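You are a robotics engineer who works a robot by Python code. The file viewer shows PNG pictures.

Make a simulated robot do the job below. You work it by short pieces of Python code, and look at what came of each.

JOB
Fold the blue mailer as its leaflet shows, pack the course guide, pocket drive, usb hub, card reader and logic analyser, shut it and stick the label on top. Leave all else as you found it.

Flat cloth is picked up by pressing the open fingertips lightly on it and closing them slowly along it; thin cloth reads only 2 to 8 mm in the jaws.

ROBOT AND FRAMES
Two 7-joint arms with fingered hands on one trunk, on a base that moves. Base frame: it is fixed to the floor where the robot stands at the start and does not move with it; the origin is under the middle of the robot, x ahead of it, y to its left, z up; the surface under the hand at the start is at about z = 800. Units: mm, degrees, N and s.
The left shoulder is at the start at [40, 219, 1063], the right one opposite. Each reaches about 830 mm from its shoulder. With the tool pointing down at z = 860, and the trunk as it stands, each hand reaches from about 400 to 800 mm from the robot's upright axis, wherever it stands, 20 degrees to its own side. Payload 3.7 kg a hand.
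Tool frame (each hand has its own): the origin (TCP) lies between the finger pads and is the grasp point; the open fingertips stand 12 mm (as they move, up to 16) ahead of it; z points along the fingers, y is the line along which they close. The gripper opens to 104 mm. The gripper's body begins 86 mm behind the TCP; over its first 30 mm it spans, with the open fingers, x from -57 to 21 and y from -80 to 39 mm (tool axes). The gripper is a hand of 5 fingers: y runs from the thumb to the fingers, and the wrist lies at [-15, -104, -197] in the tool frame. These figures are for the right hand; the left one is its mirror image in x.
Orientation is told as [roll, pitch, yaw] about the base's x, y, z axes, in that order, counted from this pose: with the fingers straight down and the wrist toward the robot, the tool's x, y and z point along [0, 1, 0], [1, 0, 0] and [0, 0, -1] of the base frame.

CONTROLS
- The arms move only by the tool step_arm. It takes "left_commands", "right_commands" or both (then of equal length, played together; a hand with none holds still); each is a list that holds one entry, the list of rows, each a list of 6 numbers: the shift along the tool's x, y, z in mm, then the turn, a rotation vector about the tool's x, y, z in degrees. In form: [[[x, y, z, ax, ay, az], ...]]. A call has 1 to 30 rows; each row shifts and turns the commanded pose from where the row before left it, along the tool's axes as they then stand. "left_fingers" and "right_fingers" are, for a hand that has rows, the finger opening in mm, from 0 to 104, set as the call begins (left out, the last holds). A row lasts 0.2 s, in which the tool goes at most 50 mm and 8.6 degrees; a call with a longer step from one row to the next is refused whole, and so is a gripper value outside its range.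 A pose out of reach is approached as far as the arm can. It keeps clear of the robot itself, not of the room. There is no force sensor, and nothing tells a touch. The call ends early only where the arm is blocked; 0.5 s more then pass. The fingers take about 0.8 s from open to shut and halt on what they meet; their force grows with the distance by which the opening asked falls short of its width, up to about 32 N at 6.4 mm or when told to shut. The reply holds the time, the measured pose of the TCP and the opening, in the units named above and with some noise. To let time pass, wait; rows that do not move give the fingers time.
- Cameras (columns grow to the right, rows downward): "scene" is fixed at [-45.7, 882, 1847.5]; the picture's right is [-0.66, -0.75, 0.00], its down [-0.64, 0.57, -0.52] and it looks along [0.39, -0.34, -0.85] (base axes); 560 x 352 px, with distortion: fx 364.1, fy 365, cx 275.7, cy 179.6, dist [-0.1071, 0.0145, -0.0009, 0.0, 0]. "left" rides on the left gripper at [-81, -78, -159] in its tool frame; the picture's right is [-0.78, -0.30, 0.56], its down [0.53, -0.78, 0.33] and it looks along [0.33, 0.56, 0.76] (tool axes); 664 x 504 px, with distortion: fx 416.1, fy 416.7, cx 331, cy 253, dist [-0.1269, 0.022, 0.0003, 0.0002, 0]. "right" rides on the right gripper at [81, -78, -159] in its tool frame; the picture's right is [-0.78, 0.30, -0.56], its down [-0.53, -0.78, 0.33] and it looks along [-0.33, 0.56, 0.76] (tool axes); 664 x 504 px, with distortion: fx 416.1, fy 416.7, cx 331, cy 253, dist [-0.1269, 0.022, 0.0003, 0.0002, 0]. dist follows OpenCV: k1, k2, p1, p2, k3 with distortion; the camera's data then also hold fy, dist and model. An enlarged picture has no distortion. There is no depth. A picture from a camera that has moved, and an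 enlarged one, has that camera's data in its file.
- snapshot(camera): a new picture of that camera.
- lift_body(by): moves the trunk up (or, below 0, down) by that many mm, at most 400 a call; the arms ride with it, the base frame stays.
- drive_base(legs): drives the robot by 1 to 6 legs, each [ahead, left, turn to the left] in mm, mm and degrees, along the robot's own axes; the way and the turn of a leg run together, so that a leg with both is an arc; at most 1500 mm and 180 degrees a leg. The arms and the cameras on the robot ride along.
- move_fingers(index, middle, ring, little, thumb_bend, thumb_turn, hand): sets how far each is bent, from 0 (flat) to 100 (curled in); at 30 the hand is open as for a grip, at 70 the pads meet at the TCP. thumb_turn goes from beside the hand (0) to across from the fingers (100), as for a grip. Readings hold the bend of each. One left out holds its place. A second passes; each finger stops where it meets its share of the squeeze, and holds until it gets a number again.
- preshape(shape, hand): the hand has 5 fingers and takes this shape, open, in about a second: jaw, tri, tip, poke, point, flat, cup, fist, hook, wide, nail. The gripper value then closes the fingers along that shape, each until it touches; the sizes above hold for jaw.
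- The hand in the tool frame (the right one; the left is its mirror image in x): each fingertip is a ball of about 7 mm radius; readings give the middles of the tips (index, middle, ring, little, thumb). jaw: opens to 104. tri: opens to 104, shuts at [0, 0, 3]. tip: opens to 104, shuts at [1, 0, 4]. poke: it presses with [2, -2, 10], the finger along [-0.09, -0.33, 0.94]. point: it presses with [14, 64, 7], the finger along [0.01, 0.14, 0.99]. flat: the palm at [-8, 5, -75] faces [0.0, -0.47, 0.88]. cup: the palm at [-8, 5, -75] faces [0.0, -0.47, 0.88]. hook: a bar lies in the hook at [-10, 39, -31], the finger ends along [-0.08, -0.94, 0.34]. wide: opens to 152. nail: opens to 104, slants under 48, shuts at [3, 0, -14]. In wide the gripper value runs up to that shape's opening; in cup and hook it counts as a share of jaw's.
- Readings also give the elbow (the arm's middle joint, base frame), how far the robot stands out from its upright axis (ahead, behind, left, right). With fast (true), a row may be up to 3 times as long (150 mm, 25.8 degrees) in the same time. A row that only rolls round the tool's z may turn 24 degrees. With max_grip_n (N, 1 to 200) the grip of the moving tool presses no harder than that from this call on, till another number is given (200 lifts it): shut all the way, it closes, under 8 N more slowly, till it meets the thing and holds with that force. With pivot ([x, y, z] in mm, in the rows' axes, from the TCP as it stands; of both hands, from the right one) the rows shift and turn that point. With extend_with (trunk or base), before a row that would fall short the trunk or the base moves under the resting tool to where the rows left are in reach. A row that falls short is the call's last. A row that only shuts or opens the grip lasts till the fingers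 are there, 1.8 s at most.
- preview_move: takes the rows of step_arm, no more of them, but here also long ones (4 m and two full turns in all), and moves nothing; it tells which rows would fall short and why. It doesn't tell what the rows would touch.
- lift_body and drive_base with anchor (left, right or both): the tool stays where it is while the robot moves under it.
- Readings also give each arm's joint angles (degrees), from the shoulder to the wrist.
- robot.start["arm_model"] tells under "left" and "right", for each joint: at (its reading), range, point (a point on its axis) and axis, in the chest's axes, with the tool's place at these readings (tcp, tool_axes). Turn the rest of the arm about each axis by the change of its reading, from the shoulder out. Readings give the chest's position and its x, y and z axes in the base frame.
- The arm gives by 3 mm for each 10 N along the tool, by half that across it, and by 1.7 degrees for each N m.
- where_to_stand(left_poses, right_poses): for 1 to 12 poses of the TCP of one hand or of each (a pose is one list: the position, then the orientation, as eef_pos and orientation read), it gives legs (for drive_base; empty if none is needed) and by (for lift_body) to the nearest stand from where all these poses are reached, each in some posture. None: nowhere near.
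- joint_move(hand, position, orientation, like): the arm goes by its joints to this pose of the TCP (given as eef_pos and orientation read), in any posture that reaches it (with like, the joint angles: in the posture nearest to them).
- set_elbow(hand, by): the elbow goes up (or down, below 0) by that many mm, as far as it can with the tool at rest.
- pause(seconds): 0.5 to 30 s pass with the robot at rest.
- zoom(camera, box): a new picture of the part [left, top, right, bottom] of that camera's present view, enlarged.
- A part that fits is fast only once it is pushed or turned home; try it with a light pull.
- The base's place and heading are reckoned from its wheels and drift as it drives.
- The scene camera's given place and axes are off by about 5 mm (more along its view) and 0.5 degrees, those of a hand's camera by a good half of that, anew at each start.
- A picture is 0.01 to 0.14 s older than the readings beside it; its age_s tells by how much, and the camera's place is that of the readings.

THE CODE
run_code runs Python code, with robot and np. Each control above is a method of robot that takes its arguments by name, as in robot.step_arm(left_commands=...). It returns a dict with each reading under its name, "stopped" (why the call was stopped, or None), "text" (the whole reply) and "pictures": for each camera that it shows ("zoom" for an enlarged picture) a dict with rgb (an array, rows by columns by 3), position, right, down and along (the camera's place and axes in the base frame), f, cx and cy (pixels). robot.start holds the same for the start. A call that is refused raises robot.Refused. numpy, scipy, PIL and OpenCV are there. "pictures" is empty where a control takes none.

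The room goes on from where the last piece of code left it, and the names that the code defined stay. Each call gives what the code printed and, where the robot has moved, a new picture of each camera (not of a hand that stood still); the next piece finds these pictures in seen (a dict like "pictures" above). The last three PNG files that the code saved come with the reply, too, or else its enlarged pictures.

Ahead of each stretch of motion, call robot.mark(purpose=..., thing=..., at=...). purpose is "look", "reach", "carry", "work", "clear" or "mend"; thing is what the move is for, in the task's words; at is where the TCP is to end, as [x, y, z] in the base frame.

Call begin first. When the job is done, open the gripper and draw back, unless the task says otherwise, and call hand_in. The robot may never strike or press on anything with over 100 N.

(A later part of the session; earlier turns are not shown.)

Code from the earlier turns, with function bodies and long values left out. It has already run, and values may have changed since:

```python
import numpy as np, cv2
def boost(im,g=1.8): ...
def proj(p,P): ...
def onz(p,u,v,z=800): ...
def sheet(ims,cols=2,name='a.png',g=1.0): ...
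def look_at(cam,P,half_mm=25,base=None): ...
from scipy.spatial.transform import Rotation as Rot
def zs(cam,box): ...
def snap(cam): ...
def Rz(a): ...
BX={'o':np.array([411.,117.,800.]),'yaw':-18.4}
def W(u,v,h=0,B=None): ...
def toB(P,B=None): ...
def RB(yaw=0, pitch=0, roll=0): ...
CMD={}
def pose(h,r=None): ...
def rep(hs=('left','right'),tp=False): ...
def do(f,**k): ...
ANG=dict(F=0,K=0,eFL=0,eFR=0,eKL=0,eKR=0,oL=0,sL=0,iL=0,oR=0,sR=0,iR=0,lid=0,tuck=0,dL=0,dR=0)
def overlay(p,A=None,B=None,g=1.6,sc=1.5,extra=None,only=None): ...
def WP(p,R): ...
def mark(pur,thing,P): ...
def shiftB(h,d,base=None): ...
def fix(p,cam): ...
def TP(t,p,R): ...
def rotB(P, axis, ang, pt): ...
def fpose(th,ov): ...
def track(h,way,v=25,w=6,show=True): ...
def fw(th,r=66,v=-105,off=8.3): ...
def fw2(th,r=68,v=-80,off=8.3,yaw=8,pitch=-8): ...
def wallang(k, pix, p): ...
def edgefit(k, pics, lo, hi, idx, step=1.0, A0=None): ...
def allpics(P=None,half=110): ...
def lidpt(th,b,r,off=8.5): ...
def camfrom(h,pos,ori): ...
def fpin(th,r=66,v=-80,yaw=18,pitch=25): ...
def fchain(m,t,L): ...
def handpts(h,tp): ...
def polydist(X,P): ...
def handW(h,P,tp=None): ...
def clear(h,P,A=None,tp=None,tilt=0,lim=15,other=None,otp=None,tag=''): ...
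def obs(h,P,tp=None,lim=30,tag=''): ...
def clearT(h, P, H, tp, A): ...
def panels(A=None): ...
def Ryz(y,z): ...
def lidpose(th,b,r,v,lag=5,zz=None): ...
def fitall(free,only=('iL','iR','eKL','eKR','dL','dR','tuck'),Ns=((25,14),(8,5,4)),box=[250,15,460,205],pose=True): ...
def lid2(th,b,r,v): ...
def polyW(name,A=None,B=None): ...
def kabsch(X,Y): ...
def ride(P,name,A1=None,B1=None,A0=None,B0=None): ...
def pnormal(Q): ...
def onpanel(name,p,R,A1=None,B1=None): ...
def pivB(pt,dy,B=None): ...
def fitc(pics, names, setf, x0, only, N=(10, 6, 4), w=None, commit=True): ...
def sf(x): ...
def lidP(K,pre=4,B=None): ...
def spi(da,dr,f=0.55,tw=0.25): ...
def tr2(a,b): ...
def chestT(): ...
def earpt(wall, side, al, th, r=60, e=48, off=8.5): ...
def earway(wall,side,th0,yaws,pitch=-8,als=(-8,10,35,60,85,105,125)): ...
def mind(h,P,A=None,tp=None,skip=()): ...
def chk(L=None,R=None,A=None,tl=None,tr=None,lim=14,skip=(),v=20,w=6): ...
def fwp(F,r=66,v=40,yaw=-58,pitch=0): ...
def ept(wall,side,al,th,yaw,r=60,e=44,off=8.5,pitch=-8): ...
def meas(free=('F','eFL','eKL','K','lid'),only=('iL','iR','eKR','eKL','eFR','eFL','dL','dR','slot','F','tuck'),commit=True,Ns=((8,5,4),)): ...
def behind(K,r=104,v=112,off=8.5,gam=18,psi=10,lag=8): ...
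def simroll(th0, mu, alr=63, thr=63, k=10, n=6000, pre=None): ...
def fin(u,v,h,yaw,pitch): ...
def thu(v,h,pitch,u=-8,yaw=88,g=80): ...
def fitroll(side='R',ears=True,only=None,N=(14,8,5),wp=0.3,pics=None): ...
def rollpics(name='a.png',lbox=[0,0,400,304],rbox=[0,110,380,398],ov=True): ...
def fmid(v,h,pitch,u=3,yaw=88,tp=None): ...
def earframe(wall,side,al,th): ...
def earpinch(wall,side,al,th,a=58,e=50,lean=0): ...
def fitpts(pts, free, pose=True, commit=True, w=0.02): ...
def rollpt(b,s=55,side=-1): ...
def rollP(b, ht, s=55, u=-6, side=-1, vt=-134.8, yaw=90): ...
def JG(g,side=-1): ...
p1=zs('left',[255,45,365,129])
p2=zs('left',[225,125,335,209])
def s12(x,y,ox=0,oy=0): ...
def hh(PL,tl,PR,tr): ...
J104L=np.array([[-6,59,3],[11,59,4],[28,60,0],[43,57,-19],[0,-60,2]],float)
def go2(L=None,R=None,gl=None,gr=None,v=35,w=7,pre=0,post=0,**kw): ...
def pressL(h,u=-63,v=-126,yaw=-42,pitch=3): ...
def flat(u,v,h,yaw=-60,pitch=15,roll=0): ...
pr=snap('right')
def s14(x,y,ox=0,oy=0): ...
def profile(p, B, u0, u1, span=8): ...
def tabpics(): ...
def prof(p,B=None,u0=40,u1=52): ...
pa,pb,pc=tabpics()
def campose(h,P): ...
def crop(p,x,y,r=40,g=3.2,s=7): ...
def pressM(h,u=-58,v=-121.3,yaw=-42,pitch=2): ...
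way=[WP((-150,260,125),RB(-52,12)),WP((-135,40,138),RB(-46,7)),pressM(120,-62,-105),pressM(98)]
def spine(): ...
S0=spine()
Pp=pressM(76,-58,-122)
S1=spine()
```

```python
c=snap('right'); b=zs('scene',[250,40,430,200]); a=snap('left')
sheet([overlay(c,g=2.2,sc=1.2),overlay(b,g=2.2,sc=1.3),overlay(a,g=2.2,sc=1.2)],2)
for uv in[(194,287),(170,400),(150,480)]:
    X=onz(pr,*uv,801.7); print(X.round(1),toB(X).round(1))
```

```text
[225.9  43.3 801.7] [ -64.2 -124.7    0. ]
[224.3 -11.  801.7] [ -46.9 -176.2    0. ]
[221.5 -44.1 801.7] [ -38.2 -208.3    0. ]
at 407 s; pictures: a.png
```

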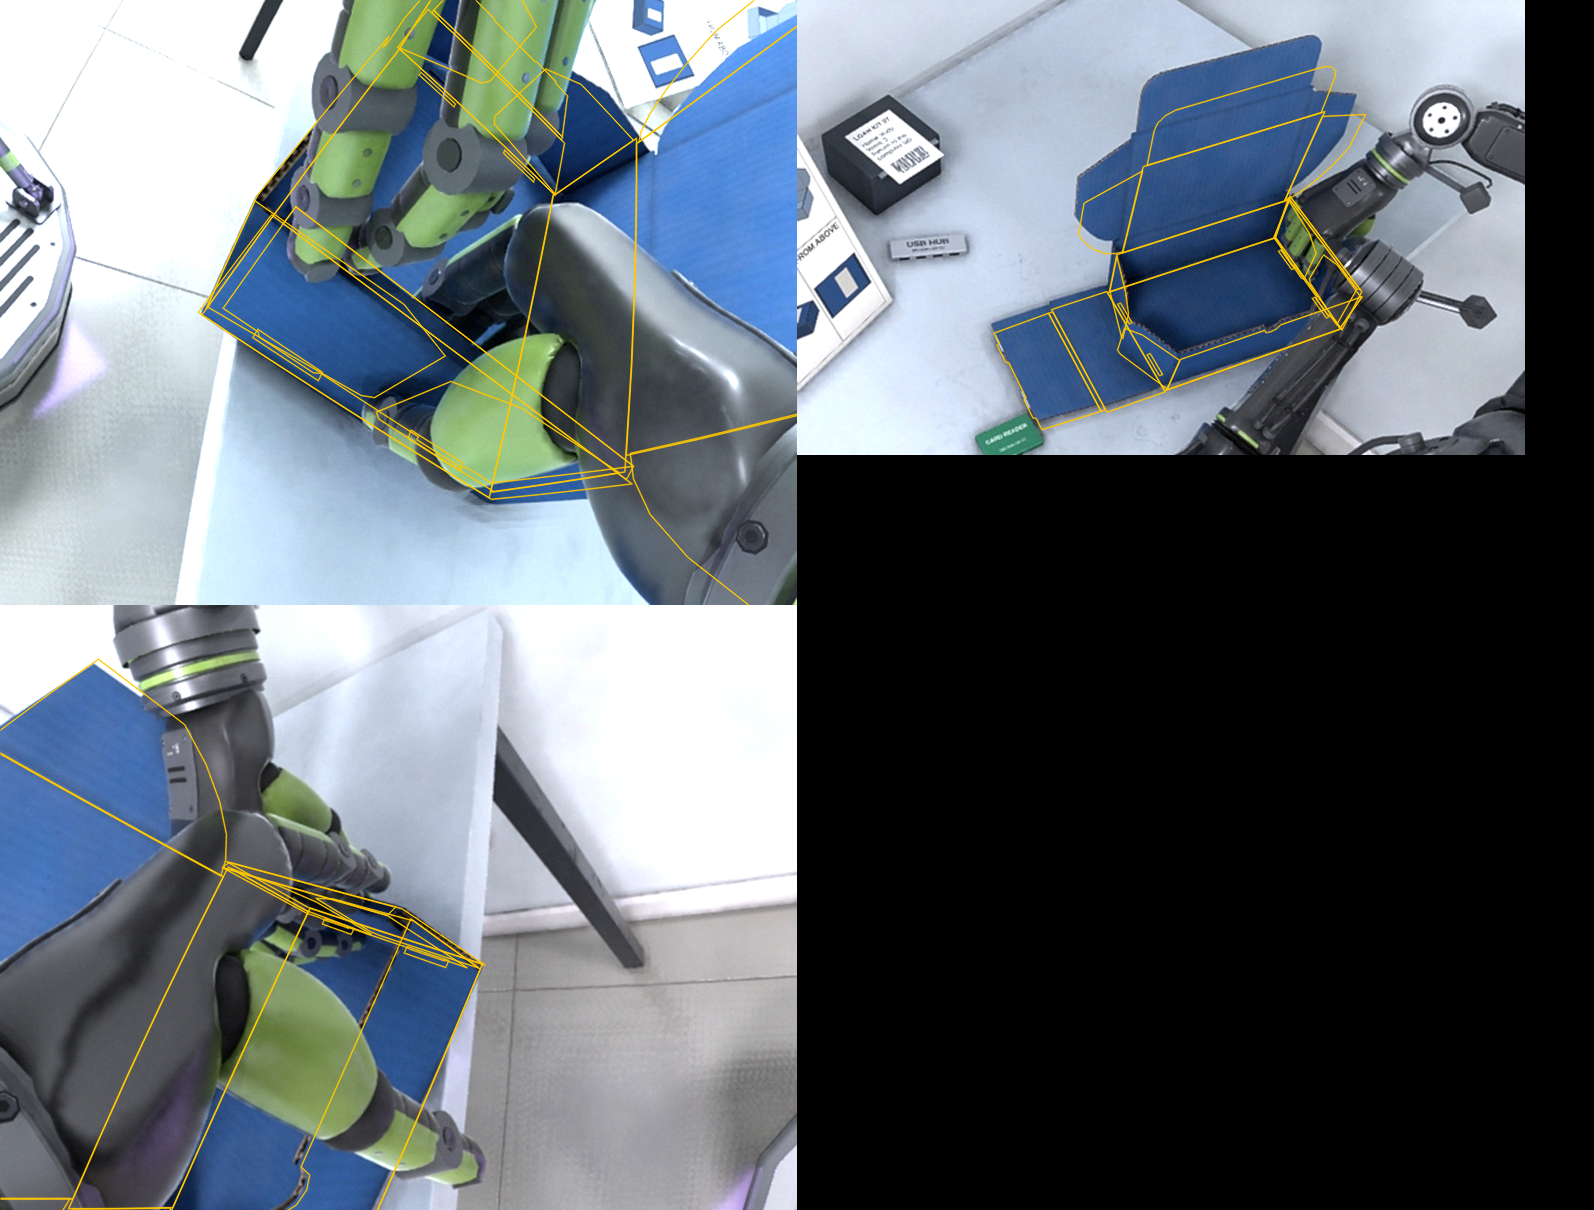

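```python
Pp=pressM(68,-58.5,-121.5)
mark('work','blue mailer right wall tabs',Pp)
go2(L=[Pp],v=4,post=2); rep(tp=True)
S2=spine(); sheet(S1+S2,2)
```

```text
t 408.9 stopped None chest [-142.7, 263.9, 1215.3]
left B [-110.1  -92.3   83.9] err [ 0.1 -2.2 14.2] 4.2 gap 96.0 q [ 28  14 -56 119  18 -80  22] elbow [130 468 942]
   tipsB [[-71.1, -136.3, 87.0], [-58.8, -127.1, 87.9], [-48.8, -112.0, 90.5], [-40.7, -97.7, 109.4], [-154.0, -51.9, 77.0]] 
   tipsT [[-6.0, 58.5, 3.1], [9.1, 61.4, 2.6], [27.0, 58.8, -0.1], [43.2, 57.1, -19.2], [0.0, -60.1, 0.5]] [30.0, 29.0, 30.0, 30.0, 34.0, 97.0]
right B [  -7.1 -126.3   36.8] err [-1.8 -0.8  2.8] 0.5 gap 9.3 q [ 44  30 -50  82  83 -73 -59] elbow [ -25 -162 1021]
   tipsB [[-14.0, -115.0, 33.4], [2.9, -115.1, 34.0], [19.4, -115.5, 38.3], [34.2, -114.9, 50.7], [-6.4, -136.2, 34.5]] 
   tipsT [[6.4, 11.5, 3.7], [-10.5, 10.6, 3.2], [-27.0, 9.6, -1.1], [-41.9, 9.9, -13.4], [-0.2, -10.0, 2.0]] [67.0, 68.0, 70.0, 70.0, 67.0, 100.0]
at 410 s; pictures: scene, a.png
```

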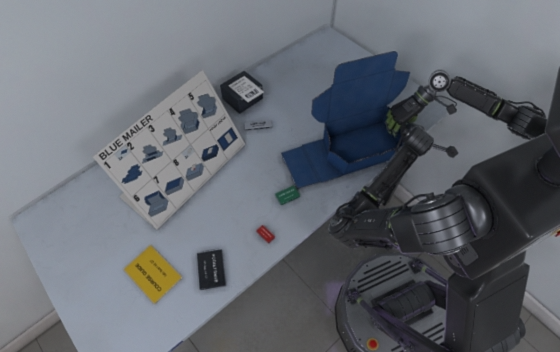

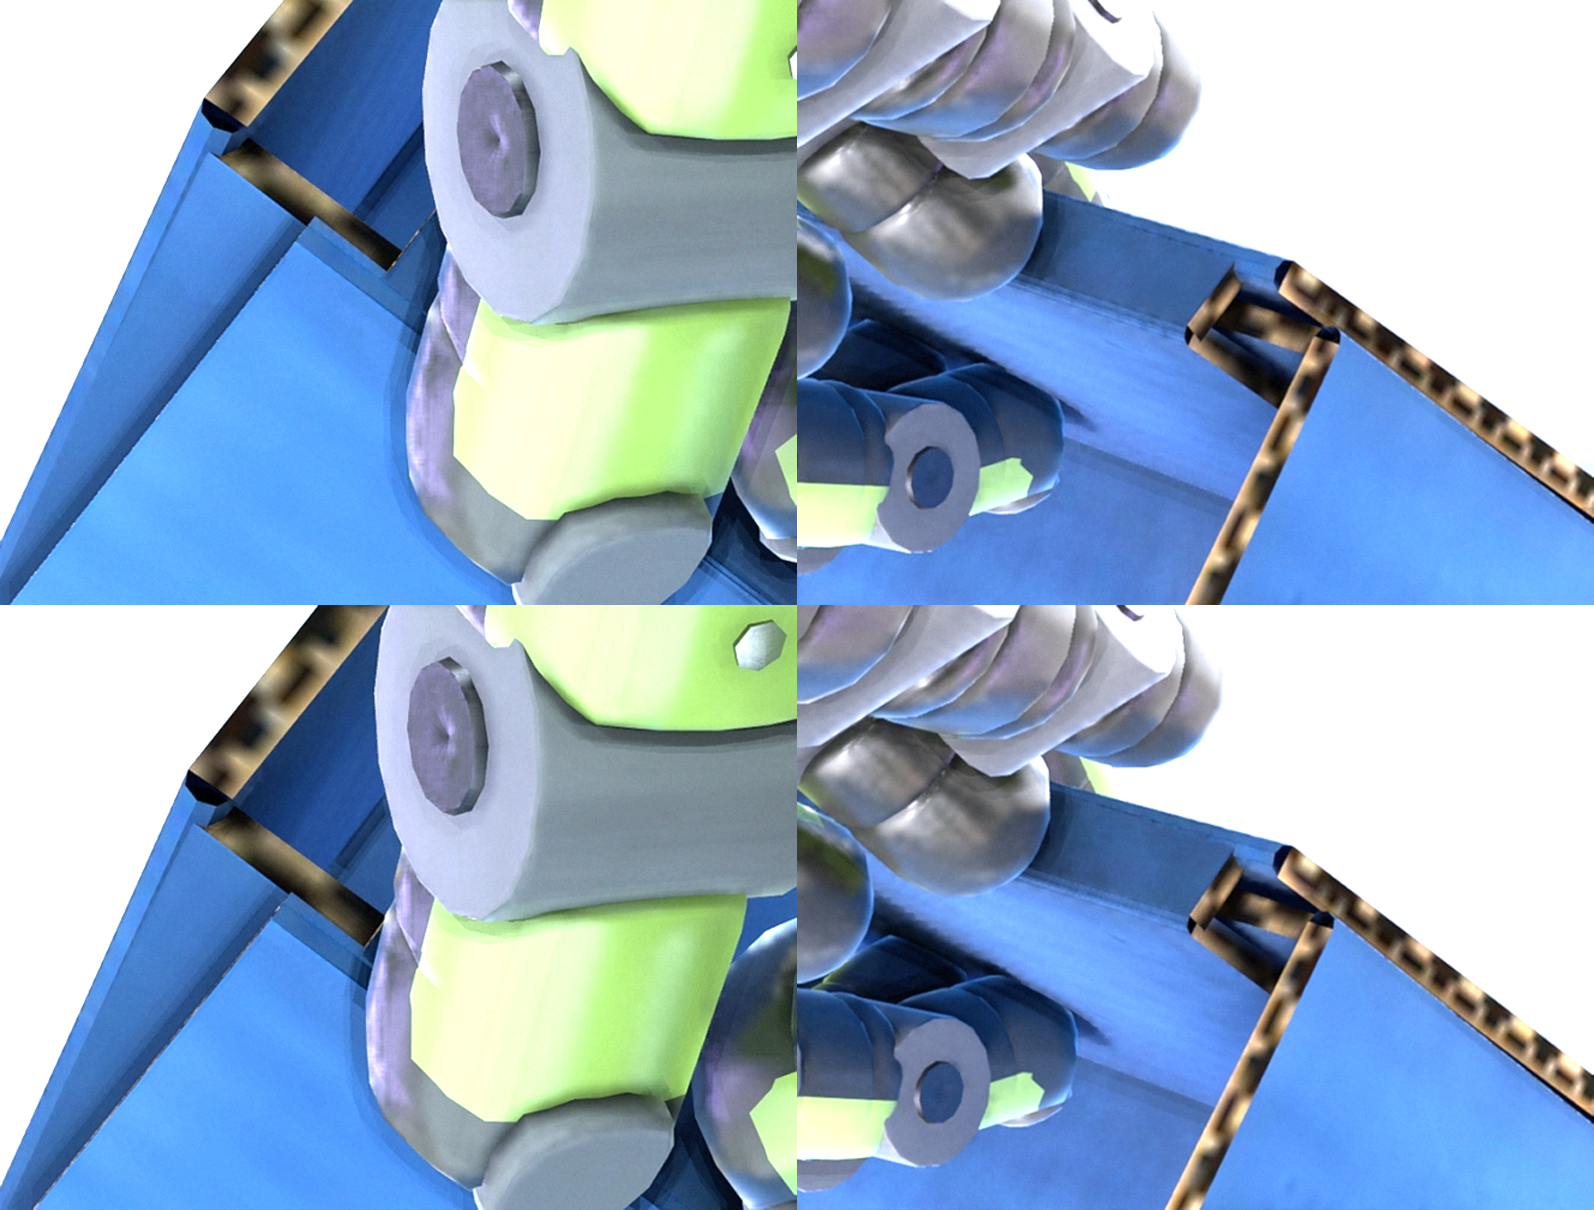

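```python
Pp=pressM(99,-58,-120)
mark('work','blue mailer right wall tabs',Pp)
go2(L=[Pp],v=10,post=1); rep(tp=True)
S3=spine(); sheet(S0+S3,2)
```

```text
t 411.4 stopped None chest [-139.8, 263.3, 1213.1]
left B [-108.9  -86.5   98.5] err [ 0.8  2.  -2.2] 0.2 gap 96.2 q [ 31  12 -54 119  21 -87  23] elbow [142 458 950]
   tipsB [[-69.4, -130.2, 97.2], [-58.3, -117.8, 96.6], [-47.1, -105.8, 100.4], [-38.0, -92.2, 119.4], [-153.5, -46.3, 96.1]] 
   tipsT [[-6.0, 58.5, 3.1], [10.6, 58.4, 3.7], [27.0, 58.8, -0.1], [43.2, 57.1, -19.2], [0.0, -60.1, 0.5]] [30.0, 31.0, 30.0, 30.0, 34.0, 97.0]
right B [  -6.  -125.3   36.2] err [-0.7  0.3  2.2] 0.2 gap 9.4 q [ 44  30 -50  82  83 -73 -59] elbow [ -25 -162 1021]
   tipsB [[-13.0, -114.0, 32.9], [3.9, -114.0, 33.4], [20.4, -114.3, 37.7], [35.3, -113.6, 50.0], [-6.5, -134.7, 34.5]] 
   tipsT [[6.4, 11.5, 3.7], [-10.5, 10.6, 3.2], [-27.0, 9.6, -1.1], [-41.9, 9.9, -13.4], [1.0, -9.5, 1.4]] [67.0, 68.0, 69.0, 70.0, 67.0, 100.0]
at 412 s; pictures: scene, left, a.png
```

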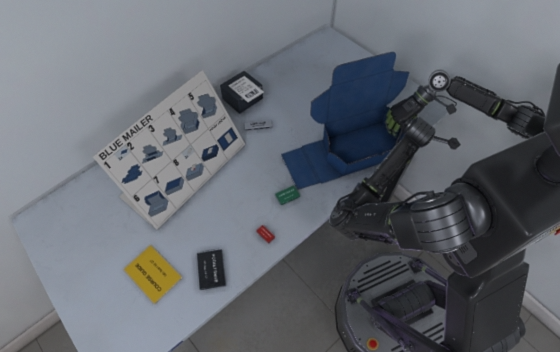

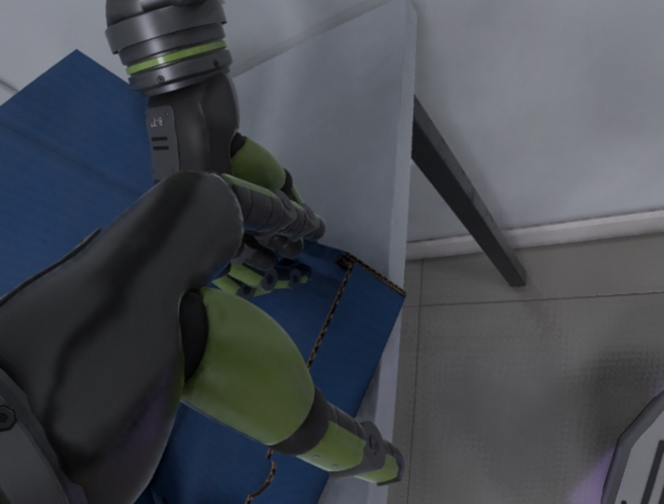

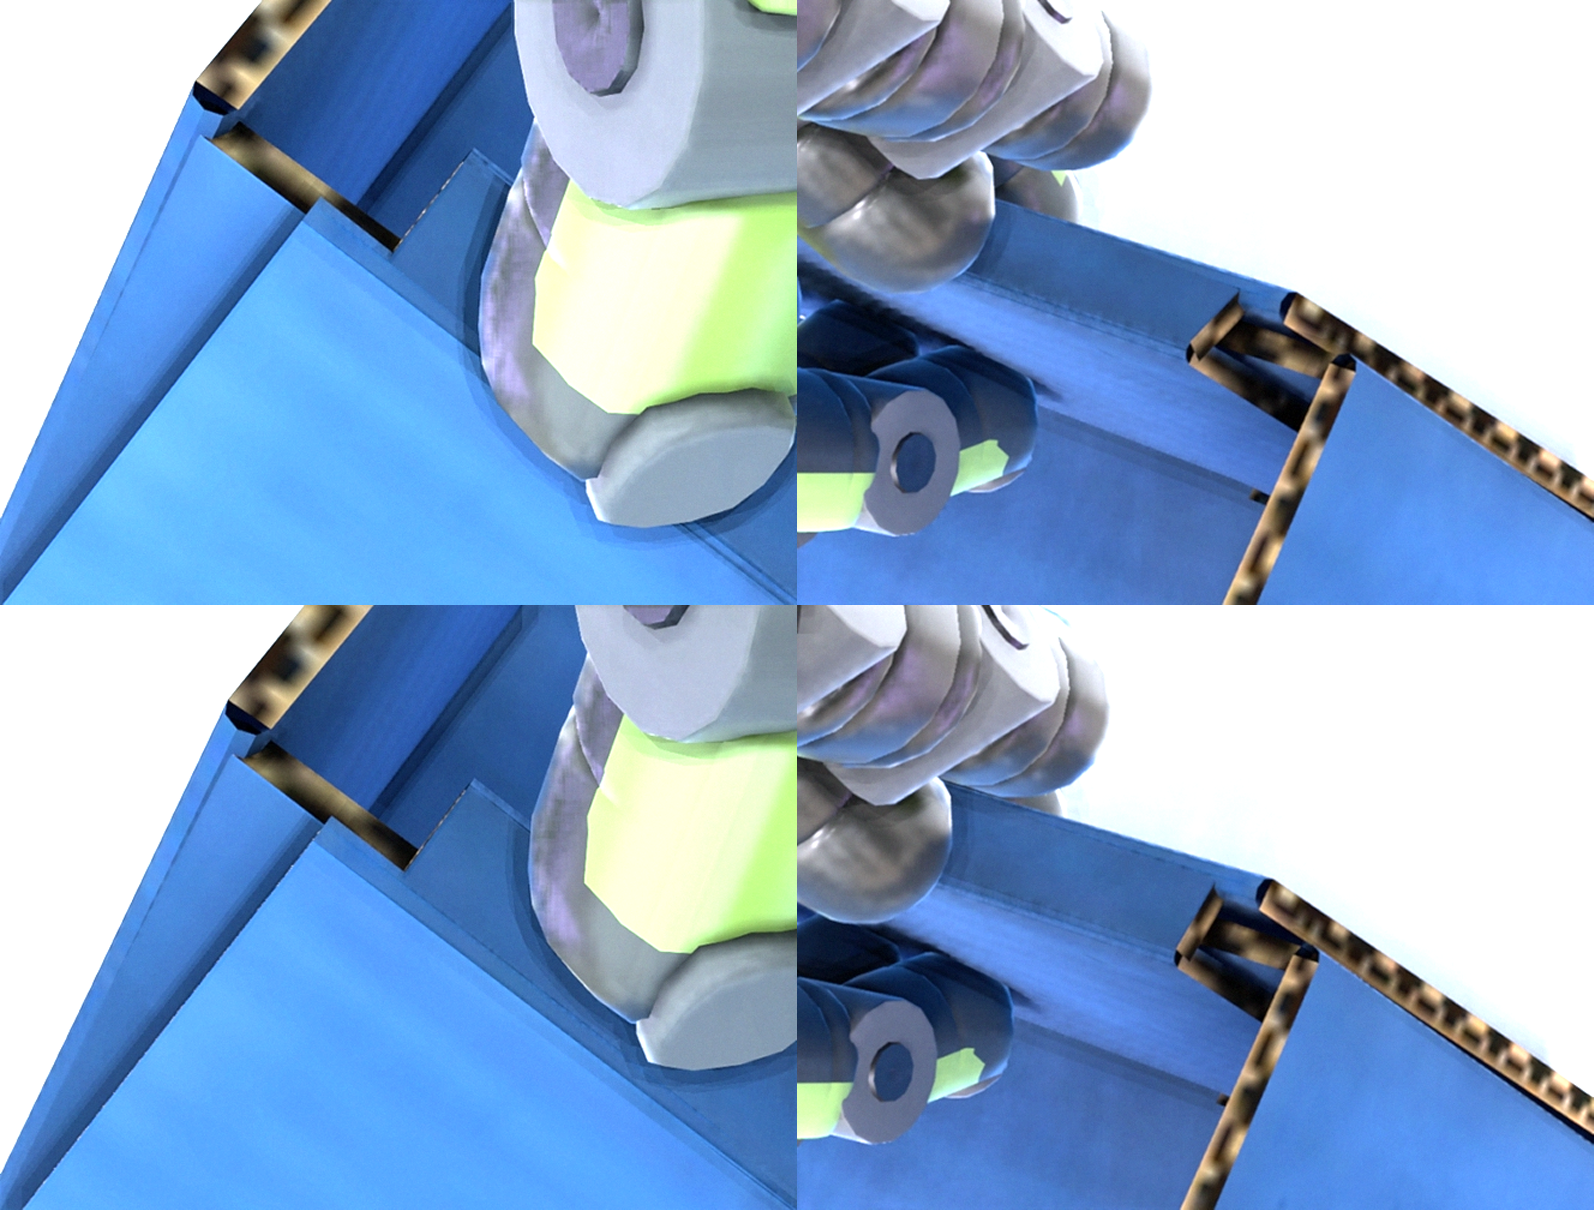

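```python
ANG.update(sR=84,iR=96,F=85,K=85)
cl0=snap('left'); pc_,Rc_=pose('left')
def camat(P,c0=cl0,pc=pc_,Rc=Rc_):
    q=dict(c0)
    for k in('right','down','along'): q[k]=P[1]@Rc.T@np.array(c0[k])
    q['position']=P[0]+P[1]@Rc.T@(np.array(c0['position'])-pc); return q
for u,v,h,yaw,pitch in[(-45,315,125,-60,25),(-45,315,135,-68,25),(-30,310,140,-68,28),(-30,310,140,-75,28)]:
    P=flat(u,v,h,yaw,pitch); q=camat(P); print((u,v,h,yaw,pitch),'cam',toB(q['position']).round(),proj(q,[W(-43,-118,3),W(43,-118,3)]).round().tolist(),'thumb',toB(P[0]+P[1]@J104L[4]).round()); obs('left',P,J104L)
```

```text
(-45, 315, 125, -60, 25) cam [-237.  466.  172.] [[467.0, 30.0], [415.0, 59.0]] thumb [-125.  432.   36.]
    q [0, 50, 14, 74, 110, -84, -87] e 0 elb [62, 684, 1014] 
(-45, 315, 135, -68, 25) cam [-214.  491.  182.] [[433.0, 58.0], [385.0, 88.0]] thumb [-108.  442.   46.]
    q [12, 54, 2, 64, 114, -90, -93] e 0 elb [101, 683, 1037] 
(-30, 310, 140, -68, 28) cam [-200.  488.  175.] [[452.0, 69.0], [403.0, 99.0]] thumb [-91. 433.  44.]
    q [16, 52, 0, 60, 114, -91, -94] e 0 elb [114, 670, 1031] 
(-30, 310, 140, -75, 28) cam [-177.  508.  175.] [[421.0, 88.0], [375.0, 119.0]] thumb [-76. 439.  44.]
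    q [29, 52, -14, 47, 116, -98, -102] e 0 elb [152, 656, 1051]
at 414 s; pictures: none, as the robot has not moved
```

```python
hov=flat(-66,318,124); way=[(CMD['left'][0]+[0,0,18],CMD['left'][1]),WP((-128,40,140),RB(-48,8)),WP((-125,260,135),RB(-56,13)),hov]
mark('reach','blue mailer left side wall',hov)
go2(L=way,v=42); rep()
p0=snap('left'); pa=look_at('left',W(43,-118,3),20,p0); pc=zs('scene',[360,105,453,163]); pb=zs('right',[185,150,296,234])
sheet([overlay(p0,g=1.8,sc=1.2),overlay(pa,g=3,sc=1.2,only=['none']),overlay(pc,g=3,sc=1.4,only=['none']),overlay(pb,g=2.8,sc=1.2,only=['none'])],2)
```

```text
t 418.2 stopped None chest [-139.3, 265.8, 1214.5]
left B [-123.1  401.    76.4] err [ 1.1  4.1 -1.8] 0.2 gap 96.4 q [-12  66   8  84 118 -70 -83] elbow [  48  736 1087]
right B [  -6.1 -124.8   36. ] err [-0.8  0.8  2. ] 0.2 gap 9.2 q [ 44  30 -50  82  83 -73 -59] elbow [ -25 -161 1018]
at 419 s; pictures: scene, left, a.png
```

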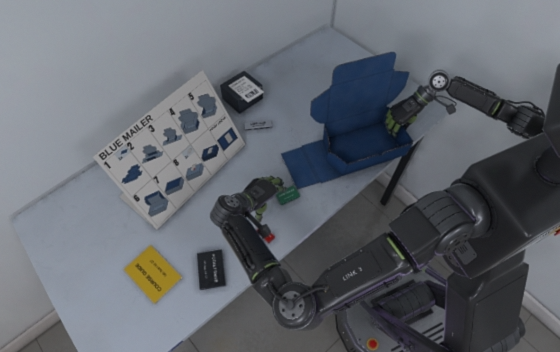

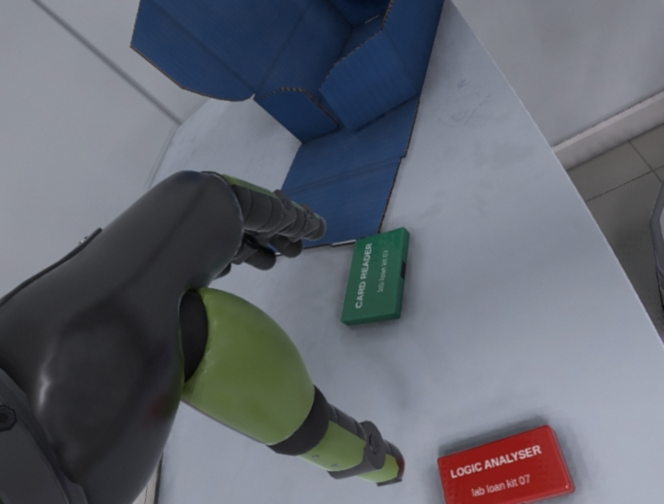

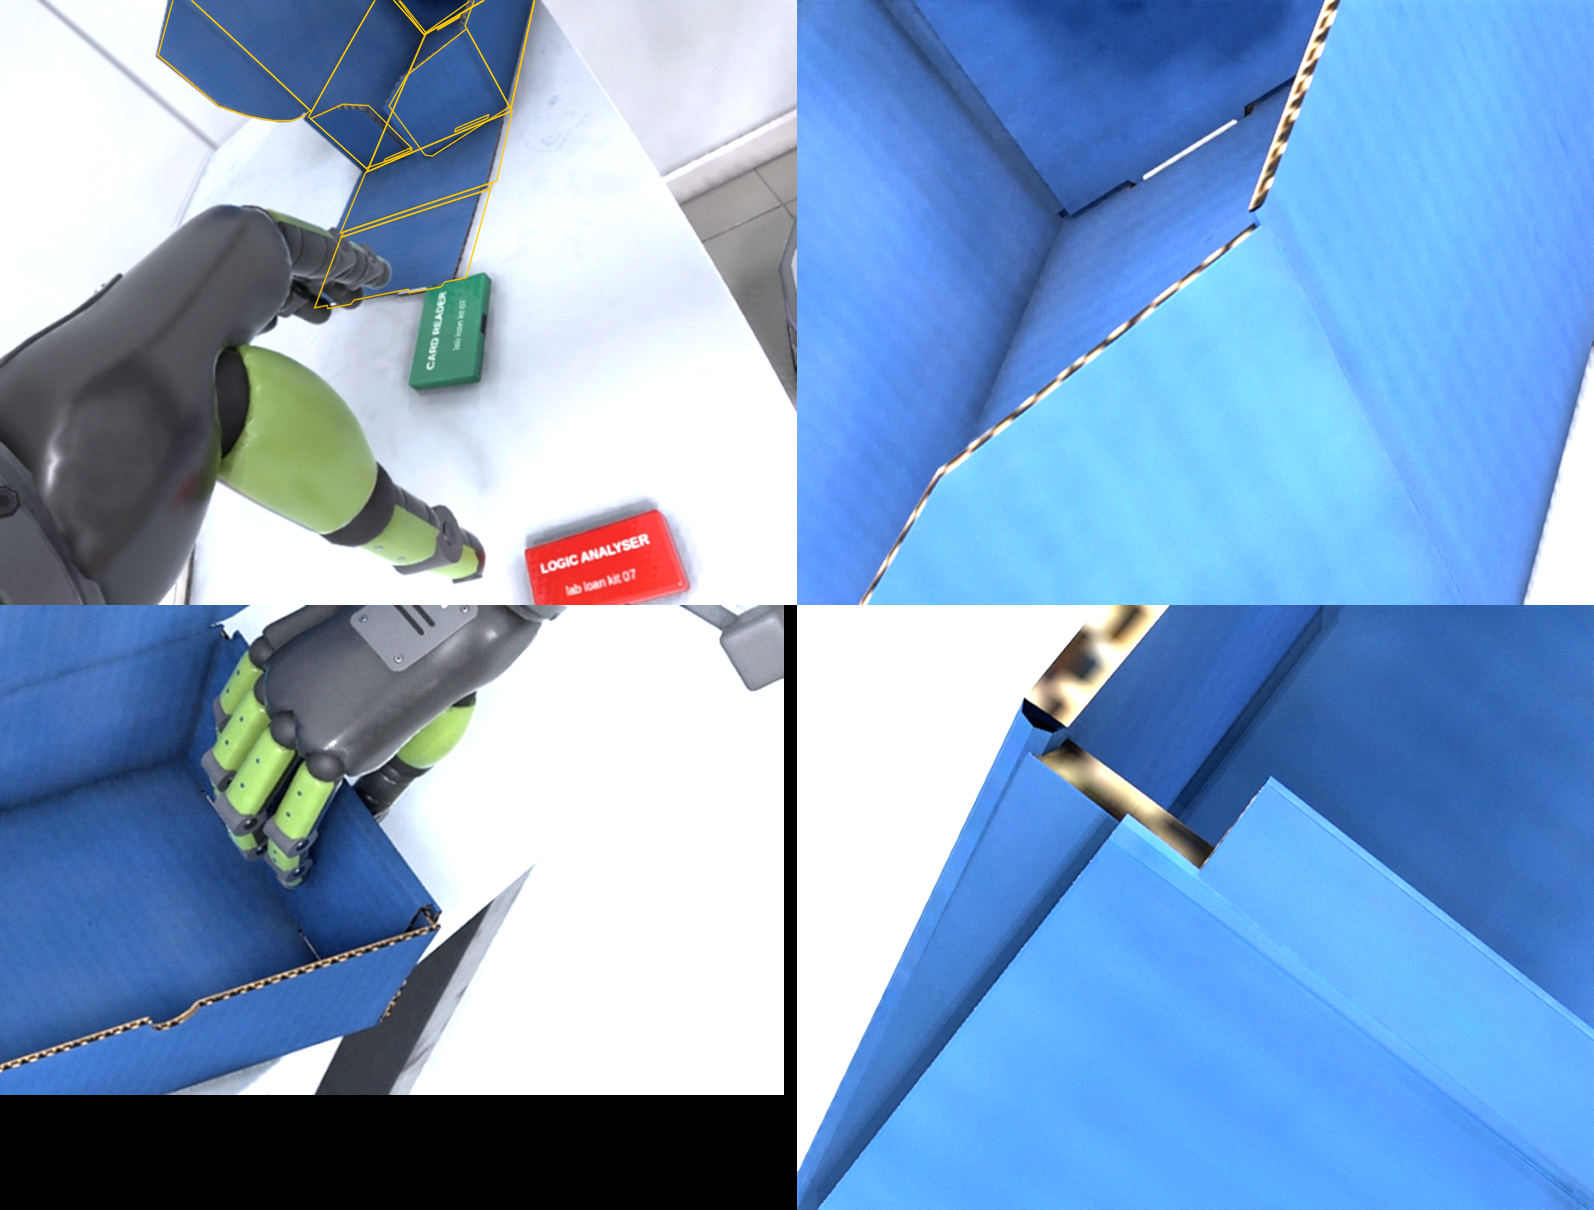

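```python
pts=[(p0,'oL',3,s12(362,170)),(p0,'oL',0,s12(504,116)),(p0,'oL',1,s12(486,187)),(p0,'K',2,s12(305,116)),(pa,'slotRK',0,s12(1250,115,797)),(pa,'slotRK',1,s12(1130,189,797))]
sheet([crop(pa,280,150),crop(pa,372,92),crop(pa,225,175)],3)
prof(pa,None,36,50)
e,s,I=profile(pa,BX,64,72,12); print(I[1][::3].round().astype(int).tolist())
```

```text
19.5  s [-3.5, -3.3, -3.1, -2.9, -2.7, -2.5, -2.3, -2.1, -1.9, -1.7, -1.5, -1.3, -1.1, -0.9, -0.7, -0.5, -0.3, -0.1, 0.1, 0.3, 0.5, 0.7, 0.9, 1.1, 1.3]
 R [27, 26, 26, 26, 26, 26, 26, 25, 25, 25, 25, 25, 24, 25, 32, 52, 75, 89, 90, 72, 41, 23, 19, 19, 18]
 B [67, 67, 66, 66, 65, 64, 63, 63, 62, 61, 60, 59, 57, 54, 56, 69, 86, 97, 100, 87, 64, 52, 53, 55, 56]
[77, 77, 77, 76, 76, 75, 74, 73, 73, 73, 72, 72, 72, 71, 70, 69, 68, 68, 67, 67, 68, 68, 69, 68, 68, 67, 66, 66, 66, 66, 66, 66, 66, 65, 63, 62, 60, 59, 57, 55, 52, 49, 46, 40, 31, 27, 26, 35, 49, 52, 53, 53, 54, 54, 55, 56, 57, 57, 58, 58, 59, 60, 61, 61, 61, 61, 62, 62, 62, 63, 63, 63, 63, 63, 63, 63, 62, 62, 61, 61]
at 419 s; pictures: a.png
```

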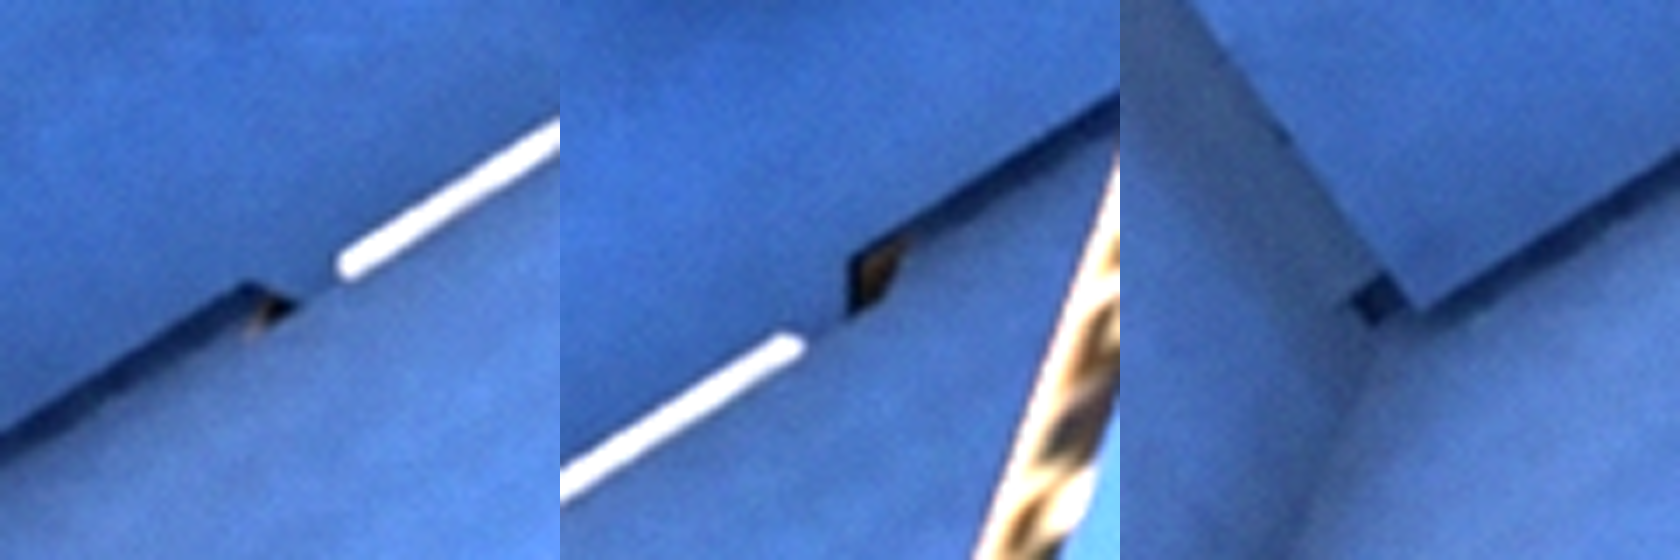

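```python
fitpts(pts+[(zs('right',[130,150,330,302]),'oR',0,(0,0))][:0],['K'])
mark('reach','blue mailer left side wall',hov)
do(robot.move_fingers,index=4,middle=4,ring=4,little=4,thumb_bend=0,thumb_turn=0,hand='left'); rep(tp=True)
```

```text
res mm [2.9 1.6 1.7 0.8 1.2 0.7] [333.6 135.6 -21.2] {'K': 86.4}
t 422.9 stopped None chest [-139.3, 265.8, 1214.5]
left B [-135.6  399.3   76.5] err [ 1.2  4.  -1.7] 0.2 gap 145.5 q [-12  66   8  84 118 -70 -83] elbow [  48  736 1087]
   tipsB [[-106.6, 333.3, 102.0], [-78.9, 326.2, 115.2], [-64.1, 343.0, 118.5], [-60.3, 373.7, 122.5], [-225.5, 438.9, 77.9]] 
   tipsT [[-9.2, 75.6, -6.4], [10.8, 98.7, -13.9], [32.2, 93.0, -18.9], [51.3, 70.5, -28.9], [-56.6, -77.3, -21.9]] [17.0, 5.0, 4.0, 9.0, 6.0, 63.0]
right B [ -10.2 -124.5   35.6] err [-2.1  0.4  1.6] 0.2 gap 9.0 q [ 44  30 -50  82  83 -73 -59] elbow [ -25 -161 1018]
   tipsB [[-18.3, -113.4, 31.7], [-0.5, -113.0, 32.8], [16.2, -112.8, 36.4], [30.9, -112.1, 49.4], [-10.5, -134.0, 33.9]] 
   tipsT [[7.3, 11.5, 4.3], [-10.5, 10.6, 3.2], [-27.1, 9.8, -0.4], [-41.9, 9.9, -13.4], [1.0, -9.5, 1.4]] [67.0, 68.0, 69.0, 70.0, 68.0, 100.0]
at 423 s; pictures: scene, left, 1049_zoom.png
```

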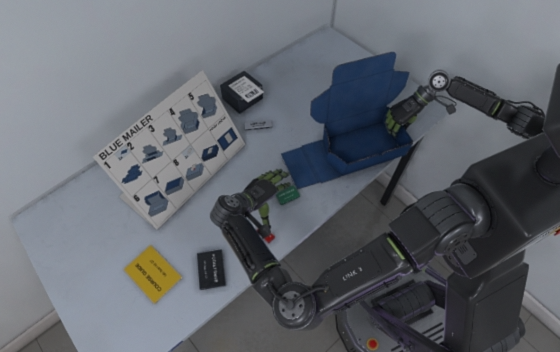

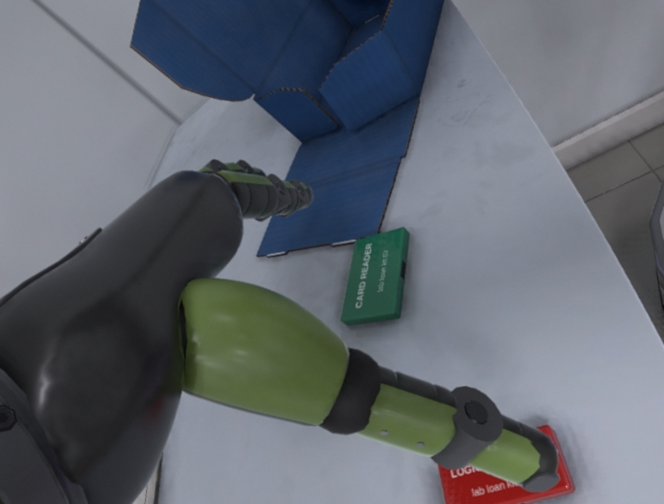

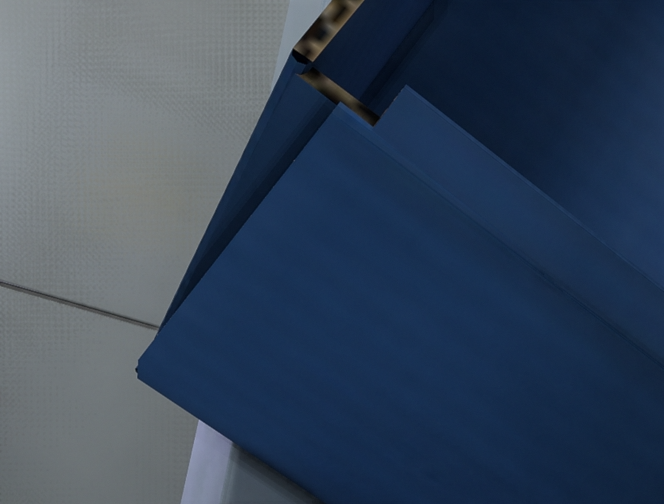

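```python
def turn(P,pt,ax,deg):
    R=Rot.from_rotvec(Rz(BX['yaw'])@np.array(ax,float)*np.radians(deg)).as_matrix(); c=W(*pt); return (c+R@(P[0]-c),R@P[1])
PR0=(CMD['right'][0]-[0,0,2],CMD['right'][1])
tilt=[turn(PR0,(0,-127.5,0),(1,0,0),a) for a in(0,3,6,9.5)]
mark('work','blue mailer',tilt[-1])
go2(R=tilt,gr=0,v=10,w=2.5,pre=2,max_grip_n=18); rep(tp=True)
p0=snap('left'); b=zs('scene',[250,40,430,200])
sheet([overlay(p0,g=1.8,sc=1.2,only=['none']),overlay(b,g=2.2,sc=1.3,only=['none'])],2)
```

```text
t 424.5 stopped None chest [-139.5, 265.9, 1214.5]
left B [-136.2  398.7   77.5] err [ 0.6  3.4 -0.7] 0.2 gap 166.9 q [-12  66   9  85 118 -70 -83] elbow [  48  736 1087]
   tipsB [[-102.0, 320.2, 121.5], [-79.4, 323.0, 117.2], [-64.7, 342.4, 119.5], [-59.5, 371.8, 129.3], [-262.6, 401.6, 149.9]] 
   tipsT [[-11.2, 93.3, -20.9], [9.6, 101.2, -14.3], [32.2, 93.0, -18.9], [51.8, 73.8, -34.1], [-106.8, -46.9, -87.3]] [3.0, 4.0, 4.0, 2.0, 1.0, 3.0]
right B [  -9.8 -128.6   35. ] err [-1.8  1.5  3. ] 0.4 gap 8.3 q [ 40  32 -45  80  91 -70 -68] elbow [ -43 -163 1010]
   tipsB [[-16.7, -114.9, 33.6], [0.7, -116.4, 34.3], [16.5, -117.2, 37.7], [31.2, -118.6, 50.6], [-11.5, -135.3, 31.8]] 
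   tipsT [[5.9, 13.6, 4.0], [-11.4, 11.1, 3.0], [-27.1, 9.8, -0.4], [-41.9, 9.9, -13.4], [2.2, -7.0, 1.9]] [66.0, 68.0, 70.0, 70.0, 68.0, 100.0]
at 425 s; pictures: scene, right, left, a.png
```

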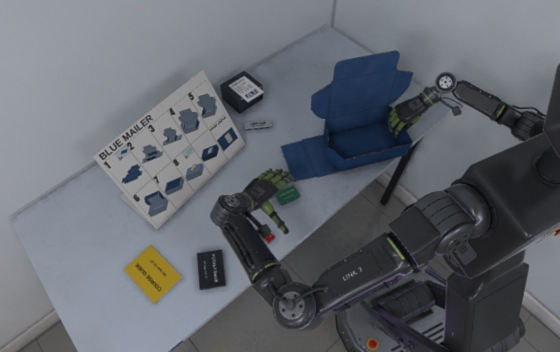

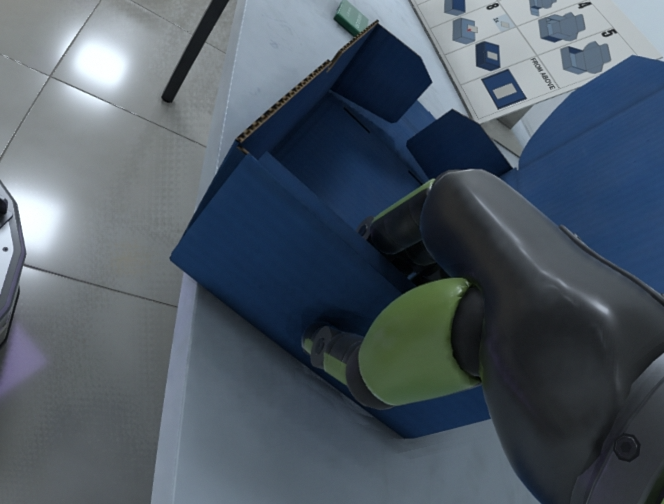

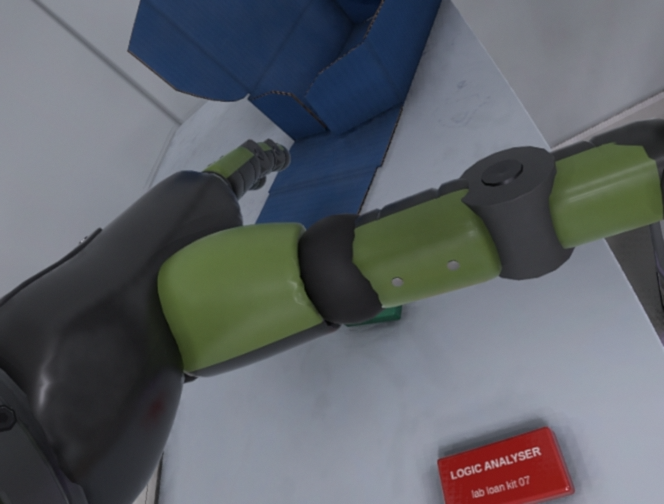

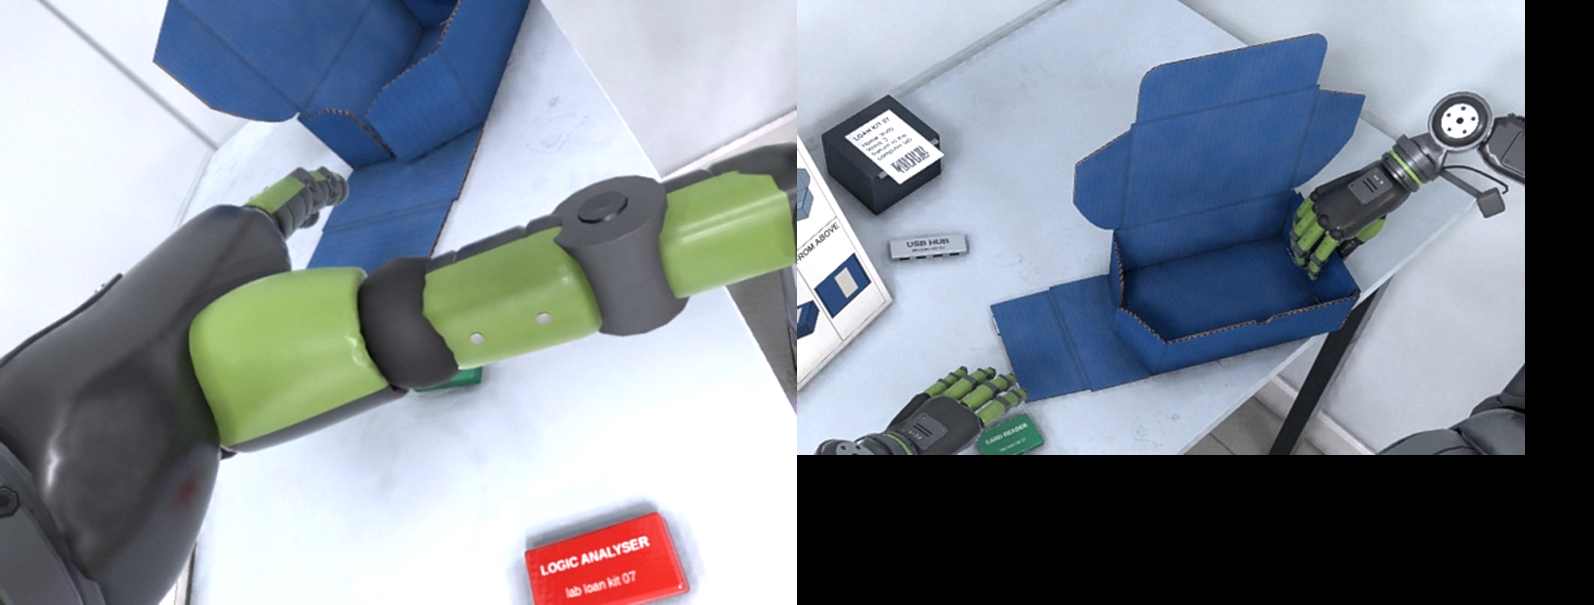

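```python
pl=zs('left',[110,0,450,258]); pr=snap('right'); b=zs('scene',[265,40,425,190])
print(b['rgb'].shape)
sheet([overlay(pl,g=2.2,sc=1.2,only=['none']),overlay(pr,g=2.2,sc=1.2,only=['none']),overlay(b,g=2.2,sc=1.4,only=['none'])],2)
```

```text
(350, 560, 3)
at 425 s; pictures: a.png
```

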